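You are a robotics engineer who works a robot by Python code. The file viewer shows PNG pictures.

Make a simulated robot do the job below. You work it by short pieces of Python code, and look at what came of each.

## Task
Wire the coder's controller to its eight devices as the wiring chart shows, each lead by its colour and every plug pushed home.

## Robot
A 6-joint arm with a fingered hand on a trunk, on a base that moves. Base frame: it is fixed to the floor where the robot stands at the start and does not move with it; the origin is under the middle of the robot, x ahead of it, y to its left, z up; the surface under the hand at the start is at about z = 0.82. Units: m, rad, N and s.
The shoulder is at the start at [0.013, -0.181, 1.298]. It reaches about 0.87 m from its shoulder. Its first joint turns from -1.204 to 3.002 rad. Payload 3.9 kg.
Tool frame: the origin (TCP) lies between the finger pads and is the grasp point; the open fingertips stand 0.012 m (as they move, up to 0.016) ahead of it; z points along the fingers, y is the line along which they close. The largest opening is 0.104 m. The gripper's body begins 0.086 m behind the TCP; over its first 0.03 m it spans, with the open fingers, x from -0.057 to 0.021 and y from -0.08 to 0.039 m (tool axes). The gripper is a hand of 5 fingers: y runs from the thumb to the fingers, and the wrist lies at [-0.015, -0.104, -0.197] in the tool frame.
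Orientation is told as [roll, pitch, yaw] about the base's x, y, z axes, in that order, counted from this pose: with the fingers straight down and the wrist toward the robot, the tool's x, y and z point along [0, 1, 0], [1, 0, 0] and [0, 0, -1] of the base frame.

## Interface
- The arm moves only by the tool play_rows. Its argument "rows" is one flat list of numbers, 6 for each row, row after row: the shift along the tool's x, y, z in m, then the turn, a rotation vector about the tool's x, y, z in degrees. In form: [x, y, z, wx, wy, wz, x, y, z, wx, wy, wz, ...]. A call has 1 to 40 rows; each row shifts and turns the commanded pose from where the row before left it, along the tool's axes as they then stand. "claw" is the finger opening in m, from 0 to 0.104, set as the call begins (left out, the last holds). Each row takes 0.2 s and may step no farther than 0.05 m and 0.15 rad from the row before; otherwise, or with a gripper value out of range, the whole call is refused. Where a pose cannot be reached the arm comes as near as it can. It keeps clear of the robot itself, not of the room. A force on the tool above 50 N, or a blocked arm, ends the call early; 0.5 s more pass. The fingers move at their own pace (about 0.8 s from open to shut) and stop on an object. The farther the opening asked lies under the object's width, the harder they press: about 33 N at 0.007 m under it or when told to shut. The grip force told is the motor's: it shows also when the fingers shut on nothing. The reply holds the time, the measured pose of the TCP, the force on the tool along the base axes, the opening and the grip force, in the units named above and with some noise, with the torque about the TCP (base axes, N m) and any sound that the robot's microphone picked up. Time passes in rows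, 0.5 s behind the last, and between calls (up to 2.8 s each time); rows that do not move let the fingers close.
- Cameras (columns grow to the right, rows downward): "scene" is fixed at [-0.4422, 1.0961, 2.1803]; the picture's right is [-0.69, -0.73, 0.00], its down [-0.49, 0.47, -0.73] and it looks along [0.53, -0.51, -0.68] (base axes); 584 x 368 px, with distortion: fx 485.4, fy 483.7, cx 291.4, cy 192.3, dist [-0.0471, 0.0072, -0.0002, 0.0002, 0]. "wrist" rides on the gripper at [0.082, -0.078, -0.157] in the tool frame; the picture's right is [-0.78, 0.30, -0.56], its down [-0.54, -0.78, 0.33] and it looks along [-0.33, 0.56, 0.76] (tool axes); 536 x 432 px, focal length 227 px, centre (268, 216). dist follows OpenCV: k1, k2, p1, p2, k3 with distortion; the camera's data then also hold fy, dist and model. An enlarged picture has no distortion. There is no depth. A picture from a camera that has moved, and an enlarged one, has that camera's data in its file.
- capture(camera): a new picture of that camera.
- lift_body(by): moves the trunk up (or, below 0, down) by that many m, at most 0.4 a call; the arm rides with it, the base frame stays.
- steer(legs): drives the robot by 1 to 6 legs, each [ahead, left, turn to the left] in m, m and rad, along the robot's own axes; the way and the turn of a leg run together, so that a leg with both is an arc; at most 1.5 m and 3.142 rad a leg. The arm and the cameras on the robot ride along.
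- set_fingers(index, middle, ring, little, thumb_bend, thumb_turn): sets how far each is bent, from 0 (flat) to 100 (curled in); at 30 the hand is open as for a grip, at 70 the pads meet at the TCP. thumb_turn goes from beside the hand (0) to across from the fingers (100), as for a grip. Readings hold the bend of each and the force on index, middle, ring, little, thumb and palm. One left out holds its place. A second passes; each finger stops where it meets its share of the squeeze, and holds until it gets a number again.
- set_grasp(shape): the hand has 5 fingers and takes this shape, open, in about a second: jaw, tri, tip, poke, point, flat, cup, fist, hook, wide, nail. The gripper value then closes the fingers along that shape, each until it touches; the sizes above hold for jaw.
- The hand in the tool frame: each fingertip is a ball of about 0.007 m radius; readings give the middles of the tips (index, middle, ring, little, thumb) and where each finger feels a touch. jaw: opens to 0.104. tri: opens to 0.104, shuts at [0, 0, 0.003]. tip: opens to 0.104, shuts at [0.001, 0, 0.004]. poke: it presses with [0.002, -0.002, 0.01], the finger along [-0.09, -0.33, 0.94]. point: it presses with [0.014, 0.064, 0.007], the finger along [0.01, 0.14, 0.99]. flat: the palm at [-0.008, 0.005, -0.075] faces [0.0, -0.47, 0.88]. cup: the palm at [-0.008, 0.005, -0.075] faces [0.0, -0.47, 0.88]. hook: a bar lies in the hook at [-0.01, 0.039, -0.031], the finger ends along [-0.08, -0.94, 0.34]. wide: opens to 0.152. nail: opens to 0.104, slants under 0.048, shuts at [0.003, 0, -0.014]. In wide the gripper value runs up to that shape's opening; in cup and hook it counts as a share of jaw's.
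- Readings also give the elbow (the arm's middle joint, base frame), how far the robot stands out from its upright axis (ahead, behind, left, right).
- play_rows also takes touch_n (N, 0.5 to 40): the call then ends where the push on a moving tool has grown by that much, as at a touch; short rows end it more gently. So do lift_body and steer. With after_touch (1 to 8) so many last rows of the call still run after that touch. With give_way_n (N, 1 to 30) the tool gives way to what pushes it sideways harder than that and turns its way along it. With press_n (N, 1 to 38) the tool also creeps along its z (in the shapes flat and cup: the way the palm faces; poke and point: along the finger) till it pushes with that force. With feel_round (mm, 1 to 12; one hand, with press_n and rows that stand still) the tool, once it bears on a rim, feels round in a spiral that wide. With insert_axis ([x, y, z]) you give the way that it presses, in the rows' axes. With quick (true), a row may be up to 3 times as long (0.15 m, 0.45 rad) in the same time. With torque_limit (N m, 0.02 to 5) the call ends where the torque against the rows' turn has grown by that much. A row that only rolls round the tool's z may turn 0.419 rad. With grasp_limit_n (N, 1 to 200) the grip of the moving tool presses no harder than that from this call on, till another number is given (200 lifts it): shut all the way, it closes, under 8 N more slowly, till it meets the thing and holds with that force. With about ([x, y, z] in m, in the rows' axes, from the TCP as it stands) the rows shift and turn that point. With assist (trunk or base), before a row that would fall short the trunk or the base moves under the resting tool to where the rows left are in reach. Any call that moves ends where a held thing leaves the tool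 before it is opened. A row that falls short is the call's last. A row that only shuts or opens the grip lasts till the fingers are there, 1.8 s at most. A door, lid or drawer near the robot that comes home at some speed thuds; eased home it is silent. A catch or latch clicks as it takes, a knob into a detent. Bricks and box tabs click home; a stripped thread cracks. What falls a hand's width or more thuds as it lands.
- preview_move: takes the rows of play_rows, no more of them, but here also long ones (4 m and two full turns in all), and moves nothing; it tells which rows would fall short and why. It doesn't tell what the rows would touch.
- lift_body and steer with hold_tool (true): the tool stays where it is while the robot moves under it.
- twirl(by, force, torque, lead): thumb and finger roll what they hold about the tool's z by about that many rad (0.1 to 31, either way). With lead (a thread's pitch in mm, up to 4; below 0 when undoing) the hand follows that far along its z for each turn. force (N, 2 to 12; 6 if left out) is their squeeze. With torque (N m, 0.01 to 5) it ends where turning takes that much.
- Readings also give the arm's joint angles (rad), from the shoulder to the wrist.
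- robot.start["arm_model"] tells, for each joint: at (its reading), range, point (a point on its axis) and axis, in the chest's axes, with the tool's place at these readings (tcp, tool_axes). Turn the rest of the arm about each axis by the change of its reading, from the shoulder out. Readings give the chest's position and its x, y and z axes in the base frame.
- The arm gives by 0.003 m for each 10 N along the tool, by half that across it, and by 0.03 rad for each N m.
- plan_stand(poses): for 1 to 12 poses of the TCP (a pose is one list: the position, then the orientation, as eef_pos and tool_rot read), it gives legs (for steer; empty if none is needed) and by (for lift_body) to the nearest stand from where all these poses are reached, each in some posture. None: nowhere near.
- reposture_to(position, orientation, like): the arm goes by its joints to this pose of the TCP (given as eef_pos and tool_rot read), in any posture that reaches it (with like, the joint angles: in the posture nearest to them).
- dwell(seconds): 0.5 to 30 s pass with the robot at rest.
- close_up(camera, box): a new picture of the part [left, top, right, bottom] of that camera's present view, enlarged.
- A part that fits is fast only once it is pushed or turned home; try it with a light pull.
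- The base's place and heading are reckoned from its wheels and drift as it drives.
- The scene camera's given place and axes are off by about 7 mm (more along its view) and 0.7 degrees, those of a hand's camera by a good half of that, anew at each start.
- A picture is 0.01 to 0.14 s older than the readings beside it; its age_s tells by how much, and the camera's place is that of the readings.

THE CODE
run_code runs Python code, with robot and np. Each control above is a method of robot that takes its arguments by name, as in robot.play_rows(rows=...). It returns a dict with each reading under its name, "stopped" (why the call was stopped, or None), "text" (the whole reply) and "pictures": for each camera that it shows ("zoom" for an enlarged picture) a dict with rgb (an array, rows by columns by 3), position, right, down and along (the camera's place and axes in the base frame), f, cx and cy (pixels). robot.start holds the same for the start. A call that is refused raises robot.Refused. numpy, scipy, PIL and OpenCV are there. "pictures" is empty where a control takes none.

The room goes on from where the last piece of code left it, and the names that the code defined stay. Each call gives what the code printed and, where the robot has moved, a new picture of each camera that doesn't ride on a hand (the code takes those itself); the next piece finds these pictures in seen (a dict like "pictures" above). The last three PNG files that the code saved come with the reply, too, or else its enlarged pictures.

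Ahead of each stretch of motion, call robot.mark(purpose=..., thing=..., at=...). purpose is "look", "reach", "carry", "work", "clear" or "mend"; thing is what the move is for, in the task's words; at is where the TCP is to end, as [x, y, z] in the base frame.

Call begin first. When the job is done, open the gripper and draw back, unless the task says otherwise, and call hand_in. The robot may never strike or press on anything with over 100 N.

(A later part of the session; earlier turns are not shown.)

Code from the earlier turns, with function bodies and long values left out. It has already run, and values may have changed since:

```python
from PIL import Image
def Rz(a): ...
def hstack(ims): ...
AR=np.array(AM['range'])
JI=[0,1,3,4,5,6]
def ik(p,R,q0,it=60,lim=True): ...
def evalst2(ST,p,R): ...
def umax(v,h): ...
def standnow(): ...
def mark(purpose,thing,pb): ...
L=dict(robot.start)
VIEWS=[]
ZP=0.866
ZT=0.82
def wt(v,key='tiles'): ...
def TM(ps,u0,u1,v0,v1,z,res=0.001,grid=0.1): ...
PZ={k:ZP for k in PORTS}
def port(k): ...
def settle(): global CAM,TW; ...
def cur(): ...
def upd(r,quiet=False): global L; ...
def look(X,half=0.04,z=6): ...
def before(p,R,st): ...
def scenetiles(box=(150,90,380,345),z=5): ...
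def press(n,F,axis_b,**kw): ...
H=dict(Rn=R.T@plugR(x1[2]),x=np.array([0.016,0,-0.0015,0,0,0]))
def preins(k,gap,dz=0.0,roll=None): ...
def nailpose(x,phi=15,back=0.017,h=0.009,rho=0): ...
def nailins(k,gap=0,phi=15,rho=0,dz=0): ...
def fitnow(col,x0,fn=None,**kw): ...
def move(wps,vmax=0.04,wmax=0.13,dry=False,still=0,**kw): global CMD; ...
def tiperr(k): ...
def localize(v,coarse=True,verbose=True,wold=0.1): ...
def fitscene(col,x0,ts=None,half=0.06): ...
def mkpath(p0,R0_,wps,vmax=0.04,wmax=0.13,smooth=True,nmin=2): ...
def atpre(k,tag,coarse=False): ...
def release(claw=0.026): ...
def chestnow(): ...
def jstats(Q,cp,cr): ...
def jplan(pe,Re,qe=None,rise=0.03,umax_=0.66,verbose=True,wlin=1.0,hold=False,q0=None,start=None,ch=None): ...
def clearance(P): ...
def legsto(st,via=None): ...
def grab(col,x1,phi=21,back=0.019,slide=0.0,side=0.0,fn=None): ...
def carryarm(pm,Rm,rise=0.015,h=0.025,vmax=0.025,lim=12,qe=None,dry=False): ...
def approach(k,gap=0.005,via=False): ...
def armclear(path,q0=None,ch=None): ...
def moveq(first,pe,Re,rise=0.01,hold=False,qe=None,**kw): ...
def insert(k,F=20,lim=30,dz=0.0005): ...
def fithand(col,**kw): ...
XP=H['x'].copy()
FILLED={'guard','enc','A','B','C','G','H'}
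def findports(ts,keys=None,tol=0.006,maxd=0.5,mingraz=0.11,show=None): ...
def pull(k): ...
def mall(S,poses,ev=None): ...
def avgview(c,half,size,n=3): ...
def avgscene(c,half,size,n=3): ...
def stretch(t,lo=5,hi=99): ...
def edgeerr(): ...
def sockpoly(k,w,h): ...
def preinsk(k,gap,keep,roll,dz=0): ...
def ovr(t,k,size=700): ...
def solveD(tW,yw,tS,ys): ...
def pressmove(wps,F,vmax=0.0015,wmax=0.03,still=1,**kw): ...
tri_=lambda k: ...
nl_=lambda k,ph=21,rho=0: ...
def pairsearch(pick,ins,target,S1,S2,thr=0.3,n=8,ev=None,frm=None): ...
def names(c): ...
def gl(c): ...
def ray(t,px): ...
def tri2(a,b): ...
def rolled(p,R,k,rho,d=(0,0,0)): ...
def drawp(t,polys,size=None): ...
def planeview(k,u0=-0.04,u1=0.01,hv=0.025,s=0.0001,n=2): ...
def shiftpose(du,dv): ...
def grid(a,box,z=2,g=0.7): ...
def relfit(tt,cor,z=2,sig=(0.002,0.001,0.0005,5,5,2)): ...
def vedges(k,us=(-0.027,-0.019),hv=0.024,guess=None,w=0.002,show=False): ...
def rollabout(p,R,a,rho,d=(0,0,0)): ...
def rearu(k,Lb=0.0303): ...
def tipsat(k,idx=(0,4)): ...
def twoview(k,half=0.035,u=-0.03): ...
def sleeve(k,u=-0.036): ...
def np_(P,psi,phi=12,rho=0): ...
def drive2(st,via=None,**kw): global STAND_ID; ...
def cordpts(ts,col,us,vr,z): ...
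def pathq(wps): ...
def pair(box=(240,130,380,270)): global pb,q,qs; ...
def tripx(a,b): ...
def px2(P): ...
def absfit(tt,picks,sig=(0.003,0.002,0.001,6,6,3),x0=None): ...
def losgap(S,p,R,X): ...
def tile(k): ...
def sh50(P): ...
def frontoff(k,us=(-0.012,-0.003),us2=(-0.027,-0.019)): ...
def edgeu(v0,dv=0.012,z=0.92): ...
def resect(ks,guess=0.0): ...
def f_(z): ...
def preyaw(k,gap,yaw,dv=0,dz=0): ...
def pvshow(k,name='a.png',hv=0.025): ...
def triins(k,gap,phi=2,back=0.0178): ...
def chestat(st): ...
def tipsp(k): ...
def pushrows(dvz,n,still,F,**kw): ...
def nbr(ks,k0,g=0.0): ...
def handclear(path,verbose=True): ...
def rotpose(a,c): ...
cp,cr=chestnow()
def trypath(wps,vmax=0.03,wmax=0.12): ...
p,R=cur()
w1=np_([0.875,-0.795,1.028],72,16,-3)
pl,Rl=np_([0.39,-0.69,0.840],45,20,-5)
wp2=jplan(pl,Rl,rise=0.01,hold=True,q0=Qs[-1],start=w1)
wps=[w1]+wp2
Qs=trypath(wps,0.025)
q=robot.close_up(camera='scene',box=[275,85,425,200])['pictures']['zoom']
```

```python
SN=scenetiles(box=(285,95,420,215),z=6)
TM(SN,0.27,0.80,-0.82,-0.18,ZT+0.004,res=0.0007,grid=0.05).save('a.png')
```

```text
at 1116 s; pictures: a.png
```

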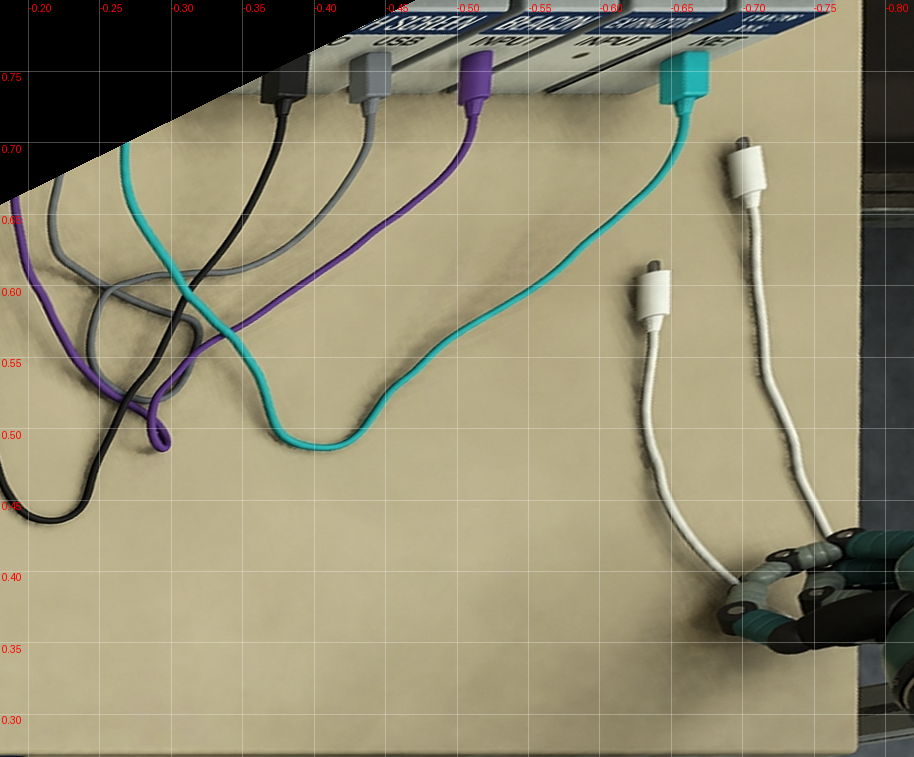

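```python
xW2,o2=fitscene('white',[0.607,-0.634,0]); xW1,o1=fitscene('white',[0.693,-0.697,7]); hstack([o2,o1]).save('a.png')
p,R=cur(); cp,cr=chestnow()
for w in (np_([0.35,-0.675,0.833],50,20,-5),np_([0.35,-0.665,0.833],52,15,-3),np_([0.36,-0.67,0.833],48,20,-5)):
    Qs=trypath([w],0.015); print(Qs[-1].round(2)); move([w],dry=True)
S=np.array([[umax(v,h),v,h,l] for h in (20,25,30,35,40) for v in np.arange(-0.24,0.04,0.02) for l in (0.02,-0.02,-0.06)])
def hov(pr,h=0.04): return [pr,(pr[0]+[0,0,h],pr[1])]
ops=dict(W2=hov(nailpose([0.57,-0.63,0],21,0.019)),K=[nailins('K',0,21,12),nailins('K',0.05,21,12),nailins('K',0.05,21,0)],W1=hov(nailpose([0.66,-0.69,5],21,0.019))+hov(nailpose([0.66,-0.67,-25],21,0.019)),extr=[nailins('extr',0,22),nailins('extr',0.05,22)])
ms={k:mall(S,v,evalst2) for k,v in ops.items()}; mm=np.min(list(ms.values()),0)
for i in np.argsort(-mm)[:10]: print(S[i].round(3),{k:round(float(v[i]),2) for k,v in ms.items()})
```

```text
white [ 607. -634.] 0.0 79 0.27
white [ 693.5 -697.5] 7.0 87 0.31
err 0.0000 minsv 0.077 flips 0 margin 0.21 maxdq 0.05 col 0.08 n 5
[-0.94 -0.06  0.    2.06 -0.96 -0.9   2.07]
path n 3 margin 0.21 err 0.0000 elbow z 1.091 maxdq 0.09 qend [-0.94 -0.06  2.06 -0.96 -0.9   2.07]
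would fall short: row 3 (row 3: the arm would meet the robot's body; short by 0.009 m and 0.017 rad; another posture of the arm reaches the last pose; with assist the robot looks for a place from which the rows are in reach)
err 0.0000 minsv 0.084 flips 0 margin 0.26 maxdq 0.07 col 0.07 n 5
[-0.89 -0.1   0.    2.11 -0.86 -0.98  1.85]
path n 3 margin 0.26 err 0.0000 elbow z 1.088 maxdq 0.13 qend [-0.89 -0.1   2.11 -0.86 -0.98  1.85]
would fall short: row 2, 3 (row 2: the arm would meet the robot's body; short by 0.007 m and 0.017 rad; another posture of the arm reaches the last pose; with assist the robot looks for a place from which the rows are in reach)
err 0.0000 minsv 0.081 flips 0 margin 0.26 maxdq 0.06 col 0.07 n 4
[-0.9  -0.07  0.    2.06 -0.94 -0.95  2.05]
path n 3 margin 0.26 err 0.0000 elbow z 1.088 maxdq 0.08 qend [-0.9  -0.07  2.06 -0.94 -0.95  2.05]
would fall short: row 3 (row 3: the arm would meet the robot's body; short by 0.008 m and 0.017 rad; another posture of the arm reaches the last pose; with assist the robot looks for a place from which the rows are in reach)
[ 0.048 -0.12  25.     0.02 ] {'W2': 0.22, 'K': -0.0, 'W1': 0.11, 'extr': 0.58}
[ 0.045 -0.2   30.     0.02 ] {'W2': 0.13, 'K': -0.02, 'W1': 0.47, 'extr': 0.54}
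[ 0.045 -0.22  30.     0.02 ] {'W2': 0.25, 'K': -0.02, 'W1': 0.45, 'extr': 0.52}
[ 0.048 -0.14  25.     0.02 ] {'W2': 0.27, 'K': -0.03, 'W1': 0.25, 'extr': 0.61}
[ 0.051 -0.1   20.    -0.02 ] {'W2': -0.01, 'K': -0.03, 'W1': 0.21, 'extr': 0.62}
[ 0.045 -0.24  30.     0.02 ] {'W2': 0.34, 'K': -0.03, 'W1': 0.41, 'extr': 0.49}
[ 0.051 -0.24  20.    -0.06 ] {'W2': 0.33, 'K': -0.04, 'W1': 0.25, 'extr': 0.32}
[ 0.048 -0.16  25.     0.02 ] {'W2': 0.33, 'K': -0.05, 'W1': 0.34, 'extr': 0.6}
[ 0.048 -0.2   25.    -0.02 ] {'W2': -0.0, 'K': -0.05, 'W1': 0.39, 'extr': 0.46}
[ 0.051 -0.22  20.    -0.06 ] {'W2': 0.25, 'K': -0.05, 'W1': 0.28, 'extr': 0.36}
at 1116 s; pictures: scene, a.png
```

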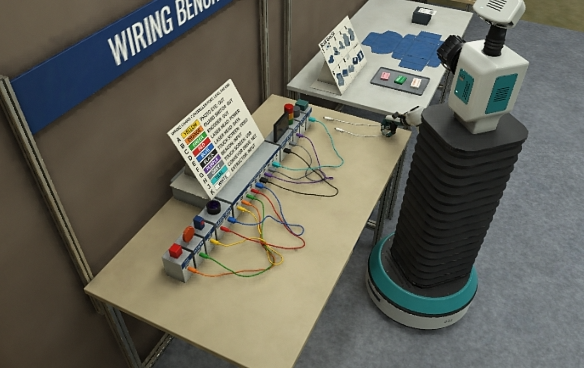

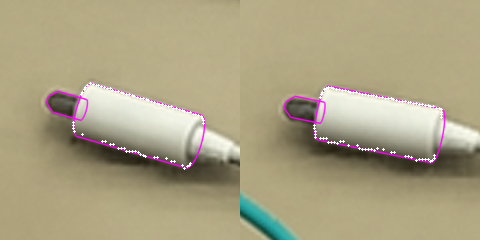

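```python
vs=np.arange(-0.24,0.07,0.03); print('v   ',vs.round(2))
ops=dict(W2=hov(nailpose(xW2,21,0.019),0.03),K12=[nailins('K',0,21,12),nailins('K',0.045,21,12)],K20=[nailins('K',0,21,20),nailins('K',0.045,21,20)],K0=[nailins('K',0,21,0),nailins('K',0.045,21,0)],W1=hov(nailpose(xW1,21,0.019),0.03))
for l in (0.02,-0.01):
  for h in (20,25,30,35):
    S_=np.array([[umax(v,h),v,h,l] for v in vs])
    for k,v in ops.items(): print(l,h,'%-4s'%k,mall(S_,v,evalst2).round(2))
```

```text
v    [-0.24 -0.21 -0.18 -0.15 -0.12 -0.09 -0.06 -0.03  0.    0.03  0.06]
0.02 20 W2   [ 0.57  0.64  0.7   0.73  0.68  0.64  0.58  0.5   0.35  0.03 -1.  ]
0.02 20 K12  [-0.05 -0.07 -0.07 -0.05 -0.01  0.04  0.11  0.19  0.28  0.37  0.46]
0.02 20 K20  [-0.07 -0.08 -0.06 -0.03  0.03  0.1   0.18  0.27  0.36  0.46  0.55]
0.02 20 K0   [-0.19 -0.02 -0.05 -0.05 -0.04 -0.01  0.04  0.1   0.18  0.26  0.34]
0.02 20 W1   [ 0.56  0.47  0.34  0.15 -1.   -1.   -1.   -1.   -1.   -1.   -1.  ]
0.02 25 W2   [ 0.58  0.65  0.62  0.56  0.52  0.49  0.46  0.43  0.34  0.1  -1.  ]
0.02 25 K12  [-0.04 -0.04 -0.03  0.01  0.07  0.14  0.23  0.32  0.42  0.52  0.56]
0.02 25 K20  [-0.05 -0.04 -0.    0.05  0.13  0.21  0.31  0.41  0.51  0.55  0.59]
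0.02 25 K0   [ 0.01 -0.02 -0.03 -0.02  0.01  0.06  0.13  0.21  0.29  0.38  0.48]
0.02 25 W1   [ 0.63  0.54  0.43  0.25 -1.   -1.   -1.   -1.   -1.   -1.   -1.  ]
0.02 30 W2   [ 0.54  0.48  0.4   0.34  0.3   0.28  0.29  0.31  0.3   0.12 -1.  ]
0.02 30 K12  [-0.01  0.01  0.04  0.1   0.18  0.27  0.37  0.45  0.48  0.52  0.57]
0.02 30 K20  [-0.    0.03  0.09  0.17  0.26  0.37  0.45  0.48  0.52  0.57  0.63]
0.02 30 K0   [0.01 0.   0.01 0.04 0.1  0.16 0.25 0.34 0.44 0.49 0.53]
0.02 30 W1   [ 0.61  0.54  0.44  0.3  -0.01 -1.   -1.   -1.   -1.   -1.   -1.  ]
0.02 35 W2   [ 0.27  0.17  0.02 -1.   -1.   -1.    0.04  0.17  0.23  0.12 -1.  ]
0.02 35 K12  [0.04 0.08 0.14 0.23 0.32 0.38 0.4  0.44 0.48 0.54 0.58]
0.02 35 K20  [0.07 0.13 0.22 0.32 0.39 0.42 0.45 0.5  0.57 0.57 0.49]
0.02 35 K0   [0.04 0.05 0.08 0.13 0.21 0.29 0.38 0.4  0.43 0.46 0.51]
0.02 35 W1   [ 0.49  0.44  0.4   0.3   0.08 -1.   -1.   -1.   -1.   -1.   -1.  ]
-0.01 20 W2   [ 0.51  0.56  0.63  0.6   0.55  0.51  0.48  0.45  0.41  0.28 -1.  ]
-0.01 20 K12  [-0.05 -0.06 -0.06 -0.04  0.    0.06  0.13  0.21  0.31  0.4   0.49]
-0.01 20 K20  [-0.07 -0.07 -0.05 -0.01  0.05  0.12  0.2   0.3   0.4   0.46  0.5 ]
-0.01 20 K0   [ 0.01 -0.03 -0.05 -0.05 -0.04 -0.    0.05  0.12  0.2   0.28  0.37]
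-0.01 20 W1   [ 0.7   0.62  0.53  0.39  0.18 -1.   -1.   -1.   -1.   -1.   -1.  ]
-0.01 25 W2   [ 0.51  0.51  0.43  0.35  0.29  0.25  0.24  0.26  0.28  0.26 -0.05]
-0.01 25 K12  [-0.03 -0.03 -0.01  0.03  0.09  0.16  0.25  0.35  0.41  0.44  0.48]
-0.01 25 K20  [-0.04 -0.02  0.02  0.07  0.15  0.24  0.35  0.4   0.43  0.47  0.52]
-0.01 25 K0   [-0.   -0.02 -0.03 -0.01  0.02  0.08  0.15  0.23  0.32  0.42  0.48]
-0.01 25 W1   [ 0.66  0.6   0.53  0.41  0.24 -1.   -1.   -1.   -1.   -1.   -1.  ]
-0.01 30 W2   [ 0.34  0.2  -0.03 -1.   -1.   -1.   -1.   -1.    0.08  0.17  0.01]
-0.01 30 K12  [-0.    0.02  0.06  0.12  0.21  0.3   0.34  0.36  0.4   0.44  0.49]
-0.01 30 K20  [0.01 0.05 0.11 0.19 0.29 0.34 0.36 0.4  0.45 0.51 0.56]
-0.01 30 K0   [0.01 0.   0.02 0.06 0.11 0.19 0.28 0.36 0.38 0.41 0.44]
-0.01 30 W1   [ 0.52  0.47  0.43  0.38  0.26 -0.08 -1.   -1.   -1.   -1.   -1.  ]
-0.01 35 W2   [-1.   -1.   -1.   -1.   -1.   -1.   -1.   -1.   -1.    0.08  0.02]
-0.01 35 K12  [0.06 0.1  0.17 0.26 0.28 0.29 0.32 0.36 0.41 0.48 0.44]
-0.01 35 K20  [0.09 0.16 0.25 0.29 0.31 0.33 0.38 0.44 0.52 0.41 0.3 ]
-0.01 35 K0   [0.04 0.06 0.1  0.16 0.23 0.29 0.3  0.32 0.34 0.38 0.43]
-0.01 35 W1   [ 0.3   0.26  0.25  0.25  0.24  0.03 -1.   -1.   -1.   -1.   -1.  ]
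at 1116 s; pictures: none, as the robot has not moved
```

```python
stE=[0.047,-0.20,27,0.02]
p,R=cur()
move([(p+[0,0,-0.007],R)],vmax=0.004)
mark('clear','white lead',p+[0.03,0,0.05])
upd(robot.play_rows(rows=[0.]*6,claw=0.014))
ph,Rh=nailpose(xW1,21,0.019,h=0.075); print(mall([stE],[(ph,Rh)],evalst2))
pm,Rm=before(ph,Rh,stE); print(pm)
p,R=cur()
moveq([(p+[0.004,0,0.03],R,0.012)],pm,Rm,rise=0.02,dry=True)
legs,Pp=legsto(stE); s=standnow()
handclear([(Rz(np.radians(q_[2]-s[2]))@(pm-[s[0],s[1],0])+[q_[0],q_[1],0],Rz(np.radians(q_[2]-s[2]))@Rm) for q_ in Pp]); print(clearance(Pp).round(3).min(),clearance(Pp)[0])
q=robot.close_up(camera='scene',box=[275,85,425,200])['pictures']['zoom']; Image.fromarray(q['rgb']).resize((913,700)).save('a.png')
```

```text
t 1117.0 stop None tcp [ 391.2 -689.2  819.6] rd-cam [ 0.2 -1.6 -1.2] F [ 0.1 -0.3  0.2] w 0.0 g 22.1 ff 0.1 0.0
    miss mm [-0.5  0.7  2.4] deg [ 0.01  0.09 -0.13] margin 0.28
t 1118.0 stop None tcp [ 391.3 -689.2  819.6] rd-cam [ 0.1 -1.7 -1.1] F [-0.4  0.7  0.1] w 0.0153 g 0.0 ff 0.1 0.0
    ['mean force: [-0.37, 0.14, 0.12]']
[0.524]
[ 0.786 -0.824  0.88 ]
jplan qe [-0.05  0.91  1.18  0.21 -1.09  2.02] min sv 0.050 flips 0 elbow 1.09 col 0.10 max tilt 21
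[[0.395, -0.689, 0.85], [0.46, -0.712, 0.866], [0.526, -0.732, 0.877], [0.591, -0.756, 0.884], [0.655, -0.779, 0.887], [0.722, -0.801, 0.885], [0.786, -0.824, 0.88]]
path n 15 margin 0.27 err 0.0000 elbow z 1.087 maxdq 0.16 qend [-0.05  0.91  1.18  0.21 -1.09  2.02]
every row is in reach
   hand clearance 0.064 ('pt', 3, 'ob', 0, array([ 0.671, -0.669,  0.902]))
0.024 0.023584124547712304
at 1118 s; pictures: scene, a.png
```

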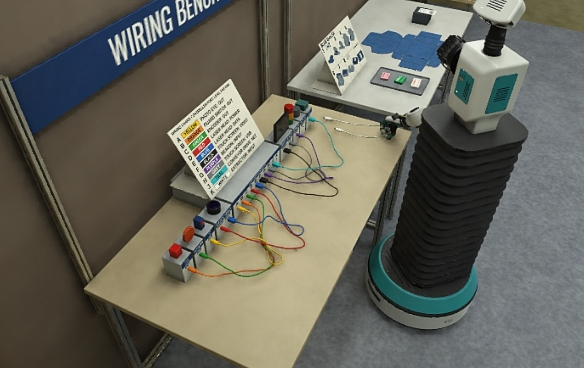

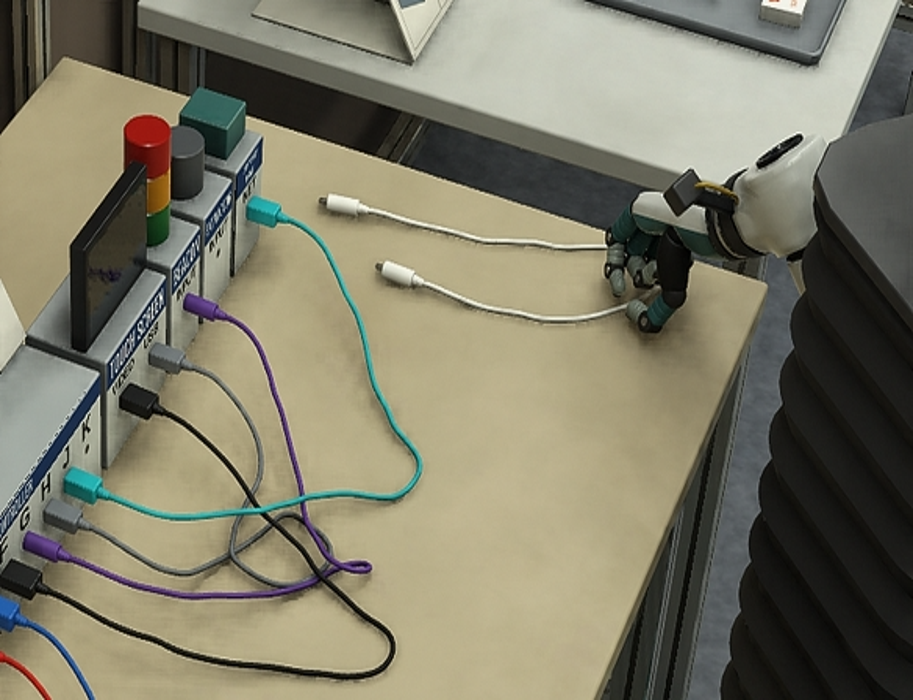

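```python
mark('reach','white lead, first plug',nailpose(xW1,21,0.019)[0])
p,R=cur()
moveq([(p+[0.004,0,0.03],R,0.012)],pm,Rm,rise=0.02,claw=0.025)
drive2(stE)
W=[look([0.68,-0.69,0.82],z=3),look([0.72,-0.6,0.86],z=3),look([0.62,-0.65,0.82],z=3)]
SN=scenetiles(box=(295,100,380,160),z=6)
hstack([TM(W,0.55,0.76,-0.78,-0.54,ZT+0.007,res=0.0004,grid=0.02),Image.fromarray(CAM['rgb']).resize((651,525))]).save('a.png')
```

```text
jplan qe [-0.05  0.91  1.18  0.21 -1.09  2.02] min sv 0.050 flips 0 elbow 1.09 col 0.10 max tilt 21
[[0.395, -0.689, 0.85], [0.46, -0.712, 0.866], [0.526, -0.732, 0.877], [0.591, -0.756, 0.884], [0.655, -0.779, 0.887], [0.722, -0.801, 0.885], [0.786, -0.824, 0.88]]
t 1121.5 stop None tcp [ 784.9 -823.4  881.4] rd-cam [ 1.6 -1.6  1.9] F [ 0.7 -0.7  0. ] w 0.0242 g 0.2 ff 0.0 0.0
    miss mm [-1.2  0.9  1. ] deg [ 0.19  0.05 -0.42] margin 0.27
   drive clearance 0.024 tcp u 0.676..0.785 end [ 0.676 -0.698  0.881]
t 1124.1 stop None tcp [ 671.3 -703.5  883.4] rd-cam [ 1.2 -2.3 -0.3] F [-0.9  0.2  0.1] w 0.0242 g 0.2 ff 0.0 0.0
   stand [ 0.042 -0.201 26.668  0.022]
at 1124 s; pictures: scene, a.png
```

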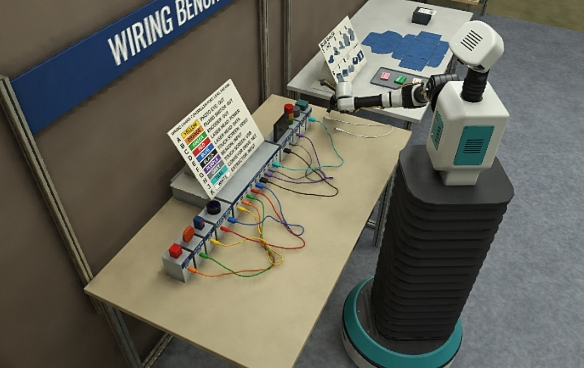

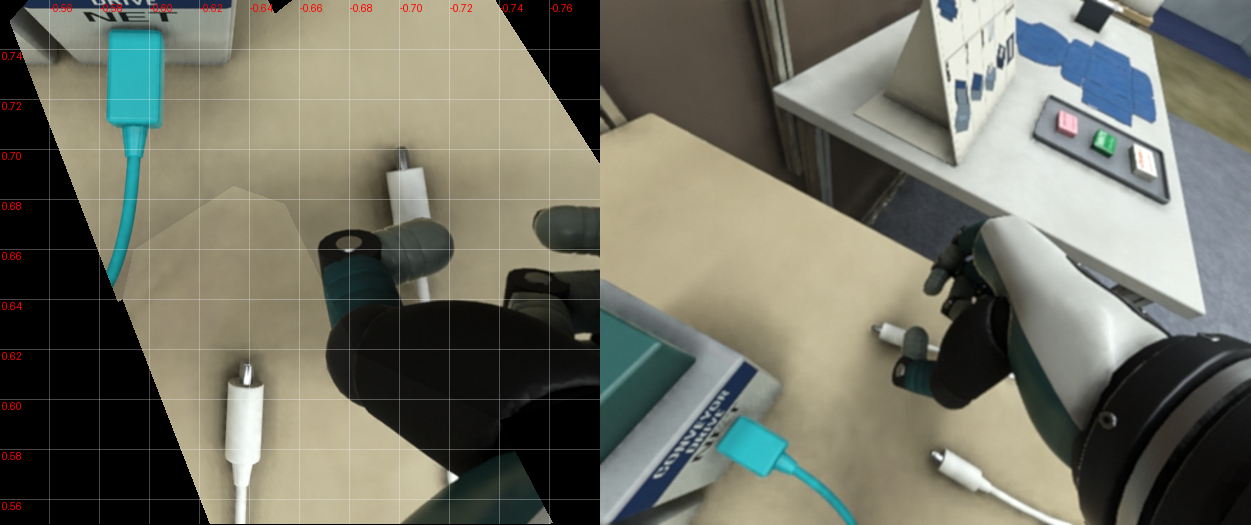

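```python
shiftpose(-0.0008,-0.0045); settle()
xa,oa=fitnow('white',xW2,srch=(0.004,0.002,0.001))
try:
    xb,ob=fitnow('white',xW1,srch=(0.004,0.002,0.001)); hstack([oa,ob]).save('a.png')
except Exception as e: print(e); oa.save('a.png')
```

```text
fit [ 604.8 -633.7] [-3.1] n 87 rms 0.23
fit [ 693.  -697.2] [8.] n 67 rms 0.16
at 1124 s; pictures: a.png
```

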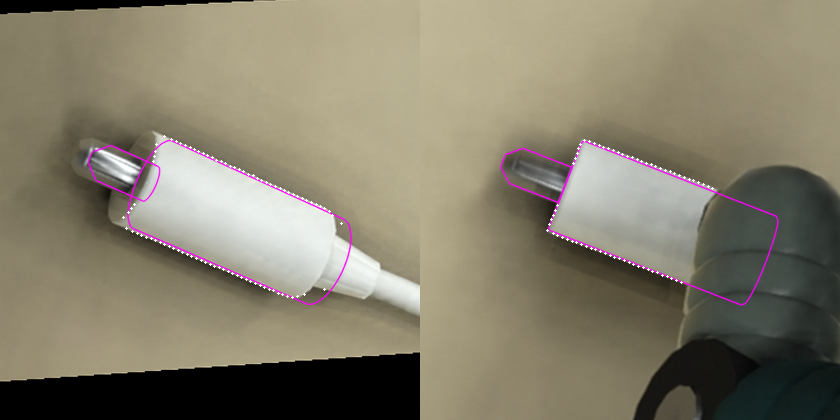

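```python
xW1=xb.copy()
pg,Rg=nailpose(xW1,26,0.019,h=0.0075); handclear([(pg,Rg)])
grab('white',xW1,phi=26)
print(H['x'],H['col'])
```

```text
   hand clearance 0.065 ('pt', 3, 'ob', 0, array([ 0.666, -0.662,  0.834]))
t 1126.6 stop None tcp [ 679.7 -699.5  813.8] rd-cam [ 0.6 -1.9  0.6] F [-0.6  0.2  4. ] w 0.0248 g 0.0 ff 1.1 2.3
    ['touch: [[-0.0035, 0.0207, -0.0074], [-0.011, -0.0006, -0.0232], -, -, [-0.0025, -0.0216, -0.0082]]']
    miss mm [ 2.  -0.8  0.6] deg [ 0.02 -0.13 -0.07] margin 0.89
   tips z [0.827 0.828] [1.1, 0.6, 0.0, 0.0, 2.3, 0.1]
fit [ 694.3 -697. ] [7.] n 85 rms 0.09
t 1128.4 stop None tcp [ 679.7 -699.2  813.5] rd-cam [ 0.6 -1.9  0.7] F [-0.2  0.5  2.6] w 0.0097 g 5.3 ff 6.0 6.6
    ['mean force: [-0.09, 0.01, 3.14]', 'touch: [[0.0033, 0.0034, -0.013], -, -, -, [0.0021, -0.0117, -0.0136]]']
start [17.9 -2.  -1.5]
in hand: ahead,left,up mm [18.1 -0.  -1.8] yaw,pitch,roll [ 2.6 -1.5  0.3] n 45 rms 0.07 score 44
[ 0.018 -0.    -0.002  2.638 -1.536  0.278] white
at 1128 s; pictures: scene, a.png
```

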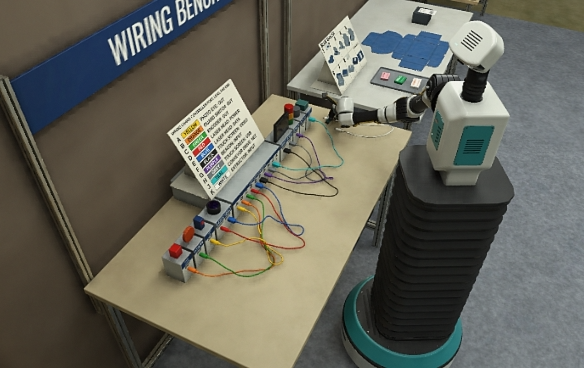

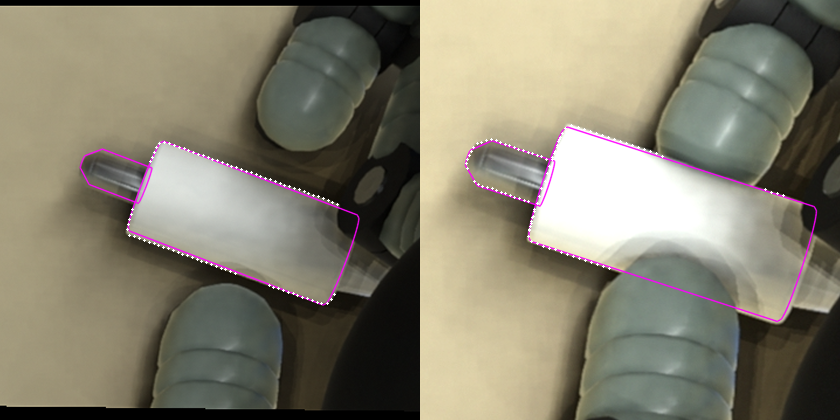

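```python
H['roll']=0.0
pm,Rm=preins('extr',0.045,dz=0.006); print(pm)
mark('carry','white plug to extractor INPUT',pm)
carryarm(pm,Rm,rise=0.04,h=0.03,lim=9)
im=atpre('extr','wE',coarse=False); im.save('a.png')
q=robot.close_up(camera='scene',box=[275,85,425,200])['pictures']['zoom']; Image.fromarray(q['rgb']).resize((913,700)).save('b.png')
```

```text
[ 0.666 -0.529  0.863]
jplan qe [ 0.09  0.52  1.38 -0.28 -1.42  2.24] min sv 0.079 flips 0 elbow 1.04 col 0.17 max tilt 28
[[0.68, -0.699, 0.844], [0.678, -0.671, 0.868], [0.675, -0.642, 0.885], [0.673, -0.614, 0.893], [0.671, -0.585, 0.891], [0.668, -0.557, 0.88], [0.666, -0.529, 0.863]]
t 1132.1 stop None tcp [ 661.6 -530.6  862.9] rd-cam [ 1.9 -0.6 -0.8] F [-0.7  0.9 -0.6] w 0.0076 g 3.8 ff 4.4 4.2
    ['touch: [[0.0039, 0.0022, -0.013], -, -, -, [0.0019, -0.0096, -0.0135]]']
    miss mm [-4.3 -1.7 -0.4] deg [0.13 0.1  0.04] margin 0.57
in hand: ahead,left,up mm [18.1 -0.2 -2.3] yaw,pitch,roll [ 4.9  1.  -0.2] n 50 rms 0.24 score 45
no sockets in view
tip - socket mm [-49.2  -0.8   6.3] yaw,pitch,roll [ 2.3  2.5 -0.4]
at 1132 s; pictures: scene, a.png, b.png
```

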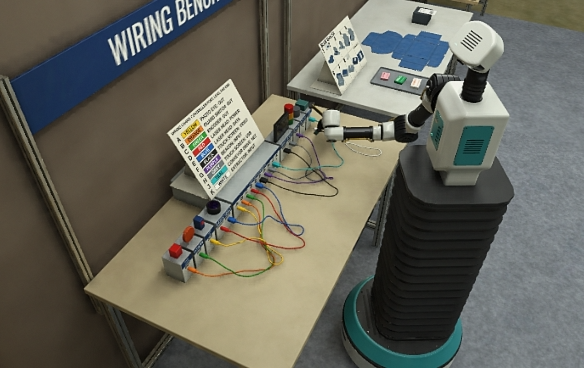

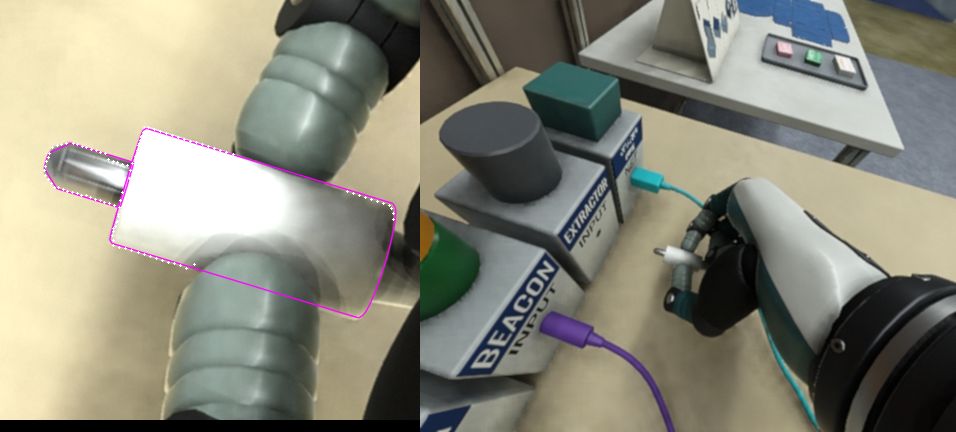

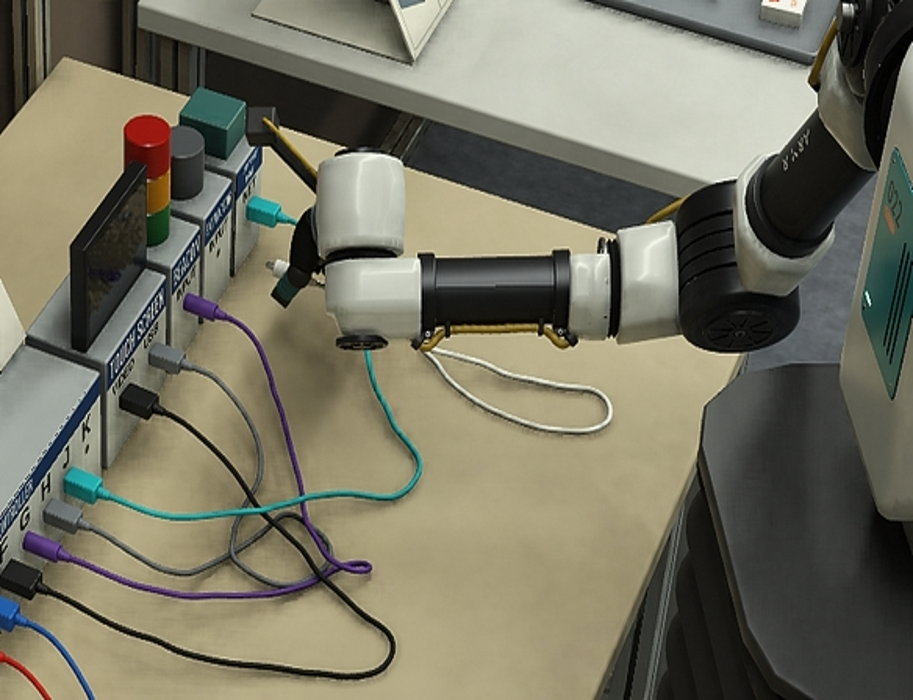

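```python
v=VIEWS[-1]; print(findports(wt(v),tol=0.006))
localize(v,coarse=False); settle()
im=fithand('white',xprior=XP,size=420); tiperr('extr')
tw=avgview(port('extr'),0.02,500,n=2); a=np.linspace(0,2*np.pi,24); circ=lambda k,r:port(k)+np.c_[0*a,r*np.cos(a),r*np.sin(a)]
ts=stretch(avgscene(port('extr')+[-0.03,0,0],0.045,700,n=3),1,99.5)
p,R=cur(); o=p+R@H['o']; Rp=R@H['R']
hstack([im,drawp(tw,[(circ('extr',0.0033),(0,255,255))]),drawp(ts,[(circ('extr',0.0033),(0,255,255)),([o+Rp[:,0]*0.0095,o-Rp[:,0]*0.03],(255,0,255))])]).save('a.png')
```

```text
{'extr': (array([-0.365,  0.07 ,  0.928]), (np.float64(-0.0027358626239598026), np.float64(0.0005912937343061885), np.float64(0.0068000000000000005), np.float64(0.0066), np.float64(3.576557692307692e-05)), np.float64(0.20444357693794243))}
located; shift mm [-0.2  3. ] yaw 0.00 stand [ 0.043 -0.193 26.668  0.022] resid dv,dz {'extr': (0.0, -0.0)}
in hand: ahead,left,up mm [18.2  0.1 -2.3] yaw,pitch,roll [4.5 2.  0. ] n 49 rms 0.11 score 48
tip - socket mm [-49.4   2.3   6.7] yaw,pitch,roll [ 1.9  3.4 -0.2]
at 1132 s; pictures: a.png
```

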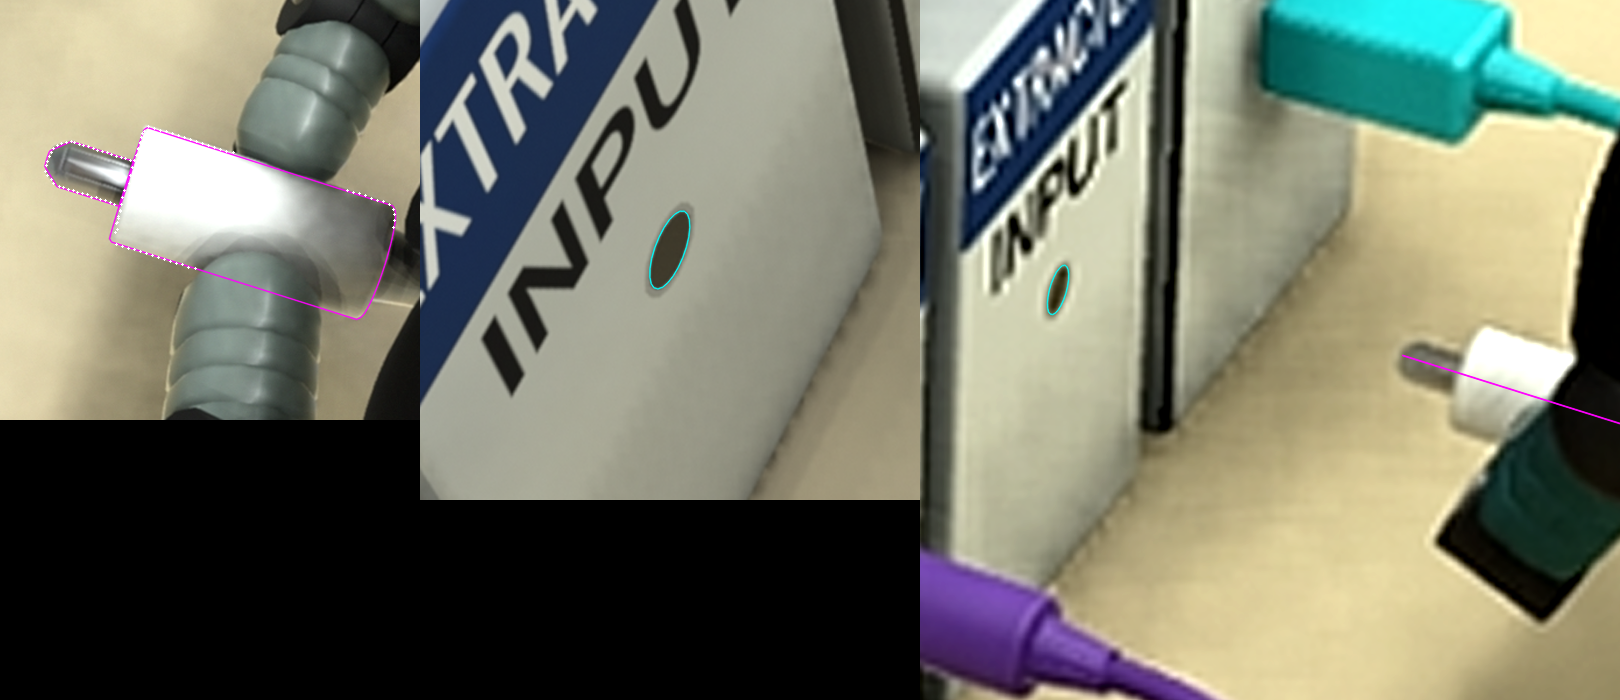

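```python
def chk(k,im=None):
    tw=avgview(port(k)+[-0.01,0,0],0.025,600,n=2)
    ts=stretch(avgscene(port(k)+[-0.012,0,0],0.03,600,n=3),1,99.5)
    p,R=cur(); o=p+R@H['o']; Rp=R@H['R']; ax=([o+Rp[:,0]*0.0095,o-Rp[:,0]*0.03],(255,0,255)); sx=([port(k),port(k)-[0.03,0,0]],(0,255,255))
    ims=[drawp(tw,[(circ(k,0.0033),(0,255,255)),ax,sx]),drawp(ts,[(circ(k,0.0033),(0,255,255)),ax,sx])]
    hstack(([im] if im is not None else [])+ims).save('a.png')
im=approach('extr'); chk('extr',im)
```

```text
end q [ 0.39  0.47  0.98 -0.33 -1.32  2.15]
   arm clearance 0.007 ('cam', array([ 0.74 , -0.451,  1.042]))
t 1133.8 stop None tcp [ 706.  -526.2  856.4] rd-cam [ 1.9 -2.   0.5] F [-0.2 -0.   0.1] w 0.0076 g 3.9 ff 4.3 4.2
    ['touch: [[0.0046, 0.0026, -0.0135], -, -, -, [0.0018, -0.01, -0.0127]]']
    miss mm [ 1.2  2.8 -1.2] deg [ 0.03 -0.2   0.34] margin 0.57
in hand: ahead,left,up mm [18.3 -0.1 -2.3] yaw,pitch,roll [ 4.7  1.8 -0.1] n 50 rms 0.17 score 49
tip - socket mm [-3.8  2.9 -1.2] yaw,pitch,roll [ 0.5  0.  -0.1]
at 1134 s; pictures: scene, a.png
```

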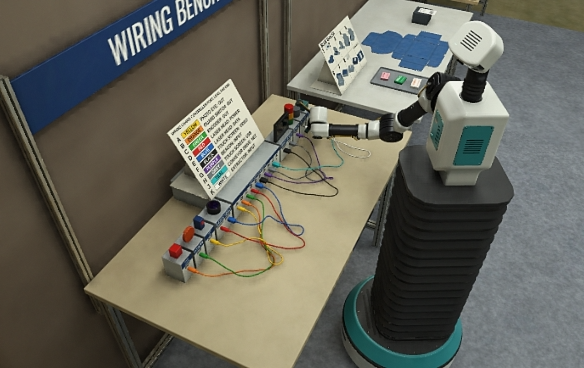

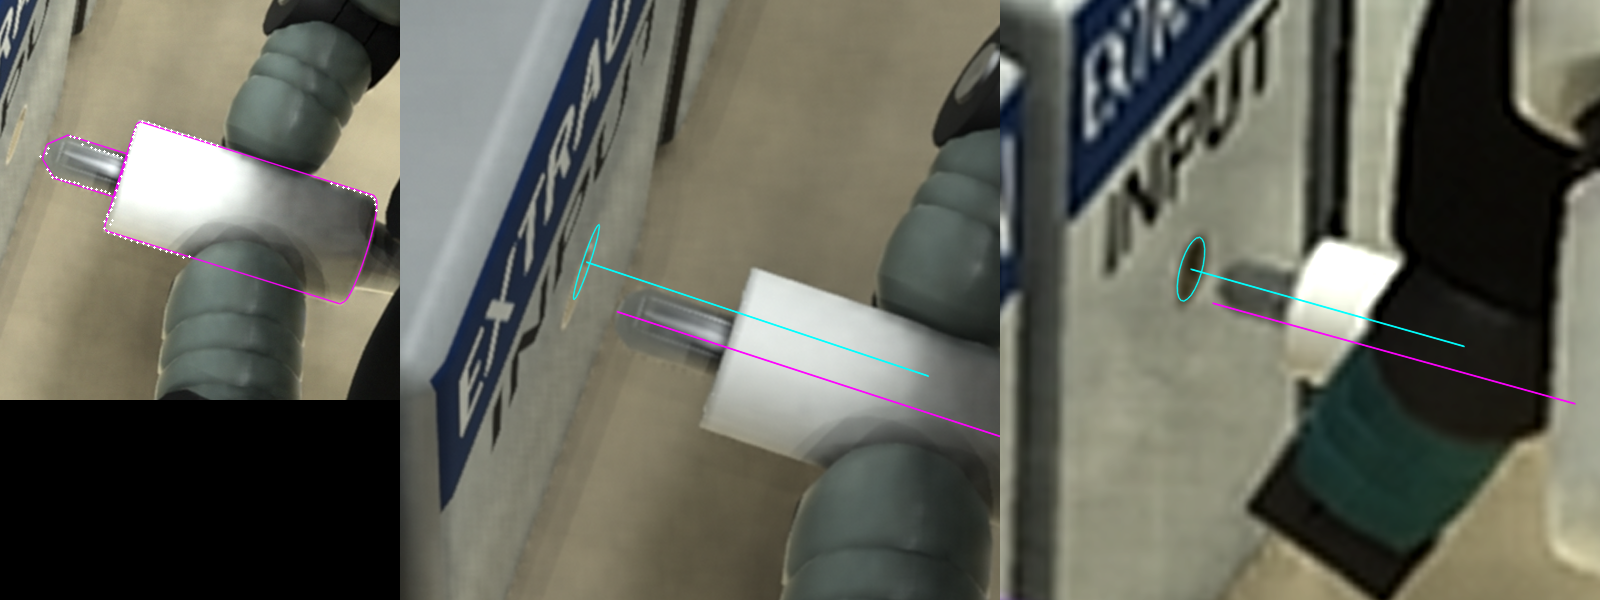

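```python
shiftpose(0,0.0025); PZ['extr']=ZP-0.0008; settle(); tiperr('extr')
ok,ims=insert('extr',F=19,lim=27,dz=0.0003); hstack(ims).save('b.png'); chk('extr')
```

```text
tip - socket mm [-3.8  0.4 -0.4] yaw,pitch,roll [ 0.5  0.  -0.1]
tip - socket mm [-3.8  0.4 -0.4] yaw,pitch,roll [ 0.5  0.  -0.1]
t 1136.0 stop stopped in row 7: the force on the tool changed by as much as was asked; the commanded pose now lies on the row's line, as far along as the tool got tcp [ 714.6 -531.2  856.1] rd-cam [ 1.7 -1.   0.8] F [-2.5  2.1  0.2] w 0.0062 g 8.8 ff 10.3 11.7
    ['touch: [[0.0029, 0.0042, -0.0125], -, -, -, [0.0043, -0.0094, -0.0112]]', "stopped in row 7: the force on the tool changed by as much as was asked; the commanded pose now lies on the row's line, as far along as the tool got"]
    miss mm [-2.2 -2.1 -0.9] deg [-0.05 -0.22  0.02] margin 0.64
tip - socket mm [ 4.8 -2.1 -0.6] yaw,pitch,roll [ 0.5  0.3 -0.2]
   grip point off axis mm [-2.4 -0.7]
t 1137.0 stop None tcp [ 713.6 -528.   858.6] rd-cam [ 3.2 -2.  -0.2] F [-4.1  0.3 -1. ] w 0.0025 g 27.1 ff 27.8 27.9
    ['touch: [[0.0034, 0.004, -0.0113], -, -, -, [0.0037, -0.0095, -0.0109]]']
    miss mm [-1.5  0.8  1. ] deg [ 0.03  0.11 -0.12] margin 0.66
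   now [0.8 1.8]
tip - socket mm [3.8 1.  1.9] yaw,pitch,roll [ 0.4  0.2 -0.1]
t 1138.7 stop None tcp [ 721.8 -528.1  858.4] rd-cam [ 1.2 -2.8  0.6] F [-12.9   0.    1.4] w 0.0022 g 27.0 ff 30.6 29.4
    ['mean force: [-9.51, -3.33, -0.27]', 'touch: [[0.0031, 0.0059, -0.0116], -, -, -, [0.0031, -0.0097, -0.0107]]', 'heard: snap']
tip - socket mm [12.1  0.9  1.6] yaw,pitch,roll [ 0.3 -0.2 -0.1]
SNAP
at 1139 s; pictures: scene, b.png, a.png
```

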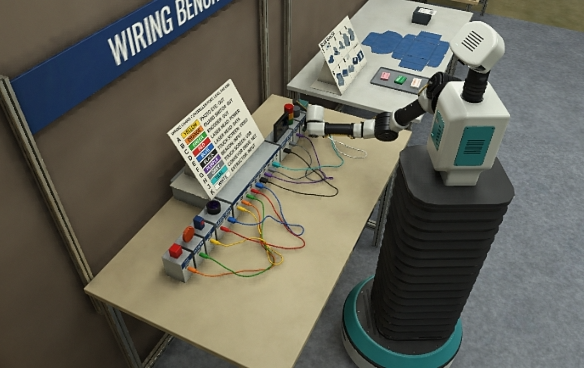

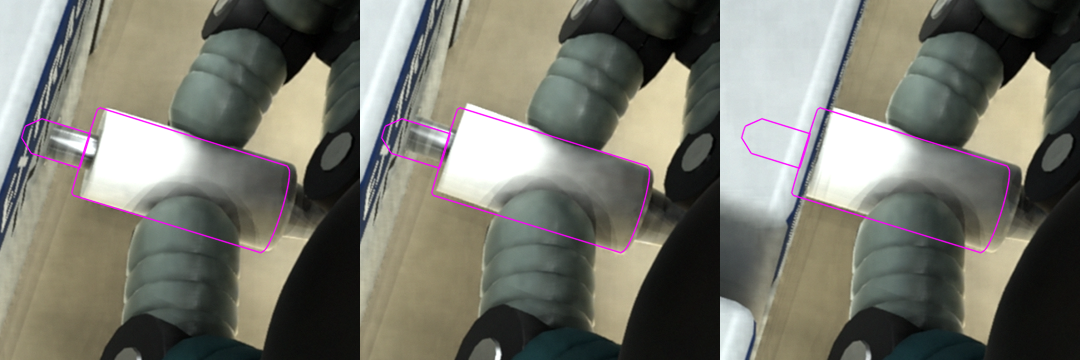

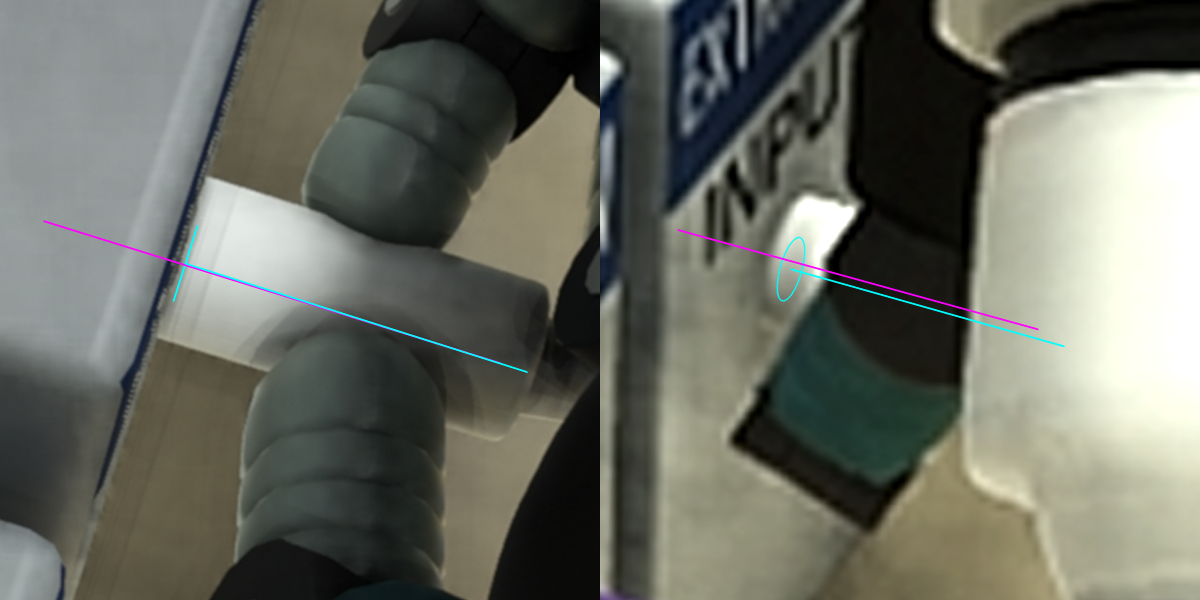

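```python
f,e=pull('extr'); print(f)
if f<1.5: r=press(3,3,[-1,0,0]); tiperr('extr')
pvshow('extr','b.png')
p,R=cur(); mark('clear','white lead at extractor INPUT',p+[-0.04,0,0.06])
release(0.024)
p,R=cur()
move([(p+[-0.003,0,0.022],R,0.012),(p+[-0.045,-0.01,0.06],R,0.03)])
FILLED.add('extr'); PZ['extr']=ZP
pvshow('extr','c.png')
q=robot.close_up(camera='scene',box=[275,85,425,200])['pictures']['zoom']
hstack([Image.fromarray(q['rgb']).resize((913,700)),Image.fromarray(CAM['rgb']).resize((868,700))]).save('a.png')
```

```text
t 1140.1 stop None tcp [ 719.7 -527.8  858.8] rd-cam [ 1.6 -1.6 -0.2] F [ 3.5 -1.3 -2.7] w 0.0017 g 27.1 ff 27.3 26.0
    ['mean force: [1.48, -0.86, -0.85]', 'touch: [[0.004, 0.0039, -0.01], -, -, -, [0.003, -0.009, -0.01]]']
tip - socket mm [10.   1.3  2. ] yaw,pitch,roll [ 0.4 -0.1 -0.2]
3.4863707056937714
cam-port [-0.003  0.074  0.173] tcp-port [-0.015 -0.002 -0.011]
t 1142.2 stop None tcp [ 719.8 -527.9  858.7] rd-cam [ 1.6 -1.6 -0.2] F [ 0.4 -0.9 -0.3] w 0.0258 g 0.1 ff 0.0 0.0
    ['mean force: [0.26, -0.25, 0.02]']
t 1144.0 stop None tcp [ 672.  -536.7  919.3] rd-cam [ 1.3 -2.9  0.3] F [ 0.1 -0.1  0.1] w 0.0249 g 0.0 ff 0.1 0.1
    miss mm [-2.8  1.2  0.5] deg [ 0.18 -0.1  -0.04] margin 0.40
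cam-port [-0.051  0.065  0.233] tcp-port [-0.063 -0.011  0.049]
at 1144 s; pictures: scene, b.png, c.png, a.png
```

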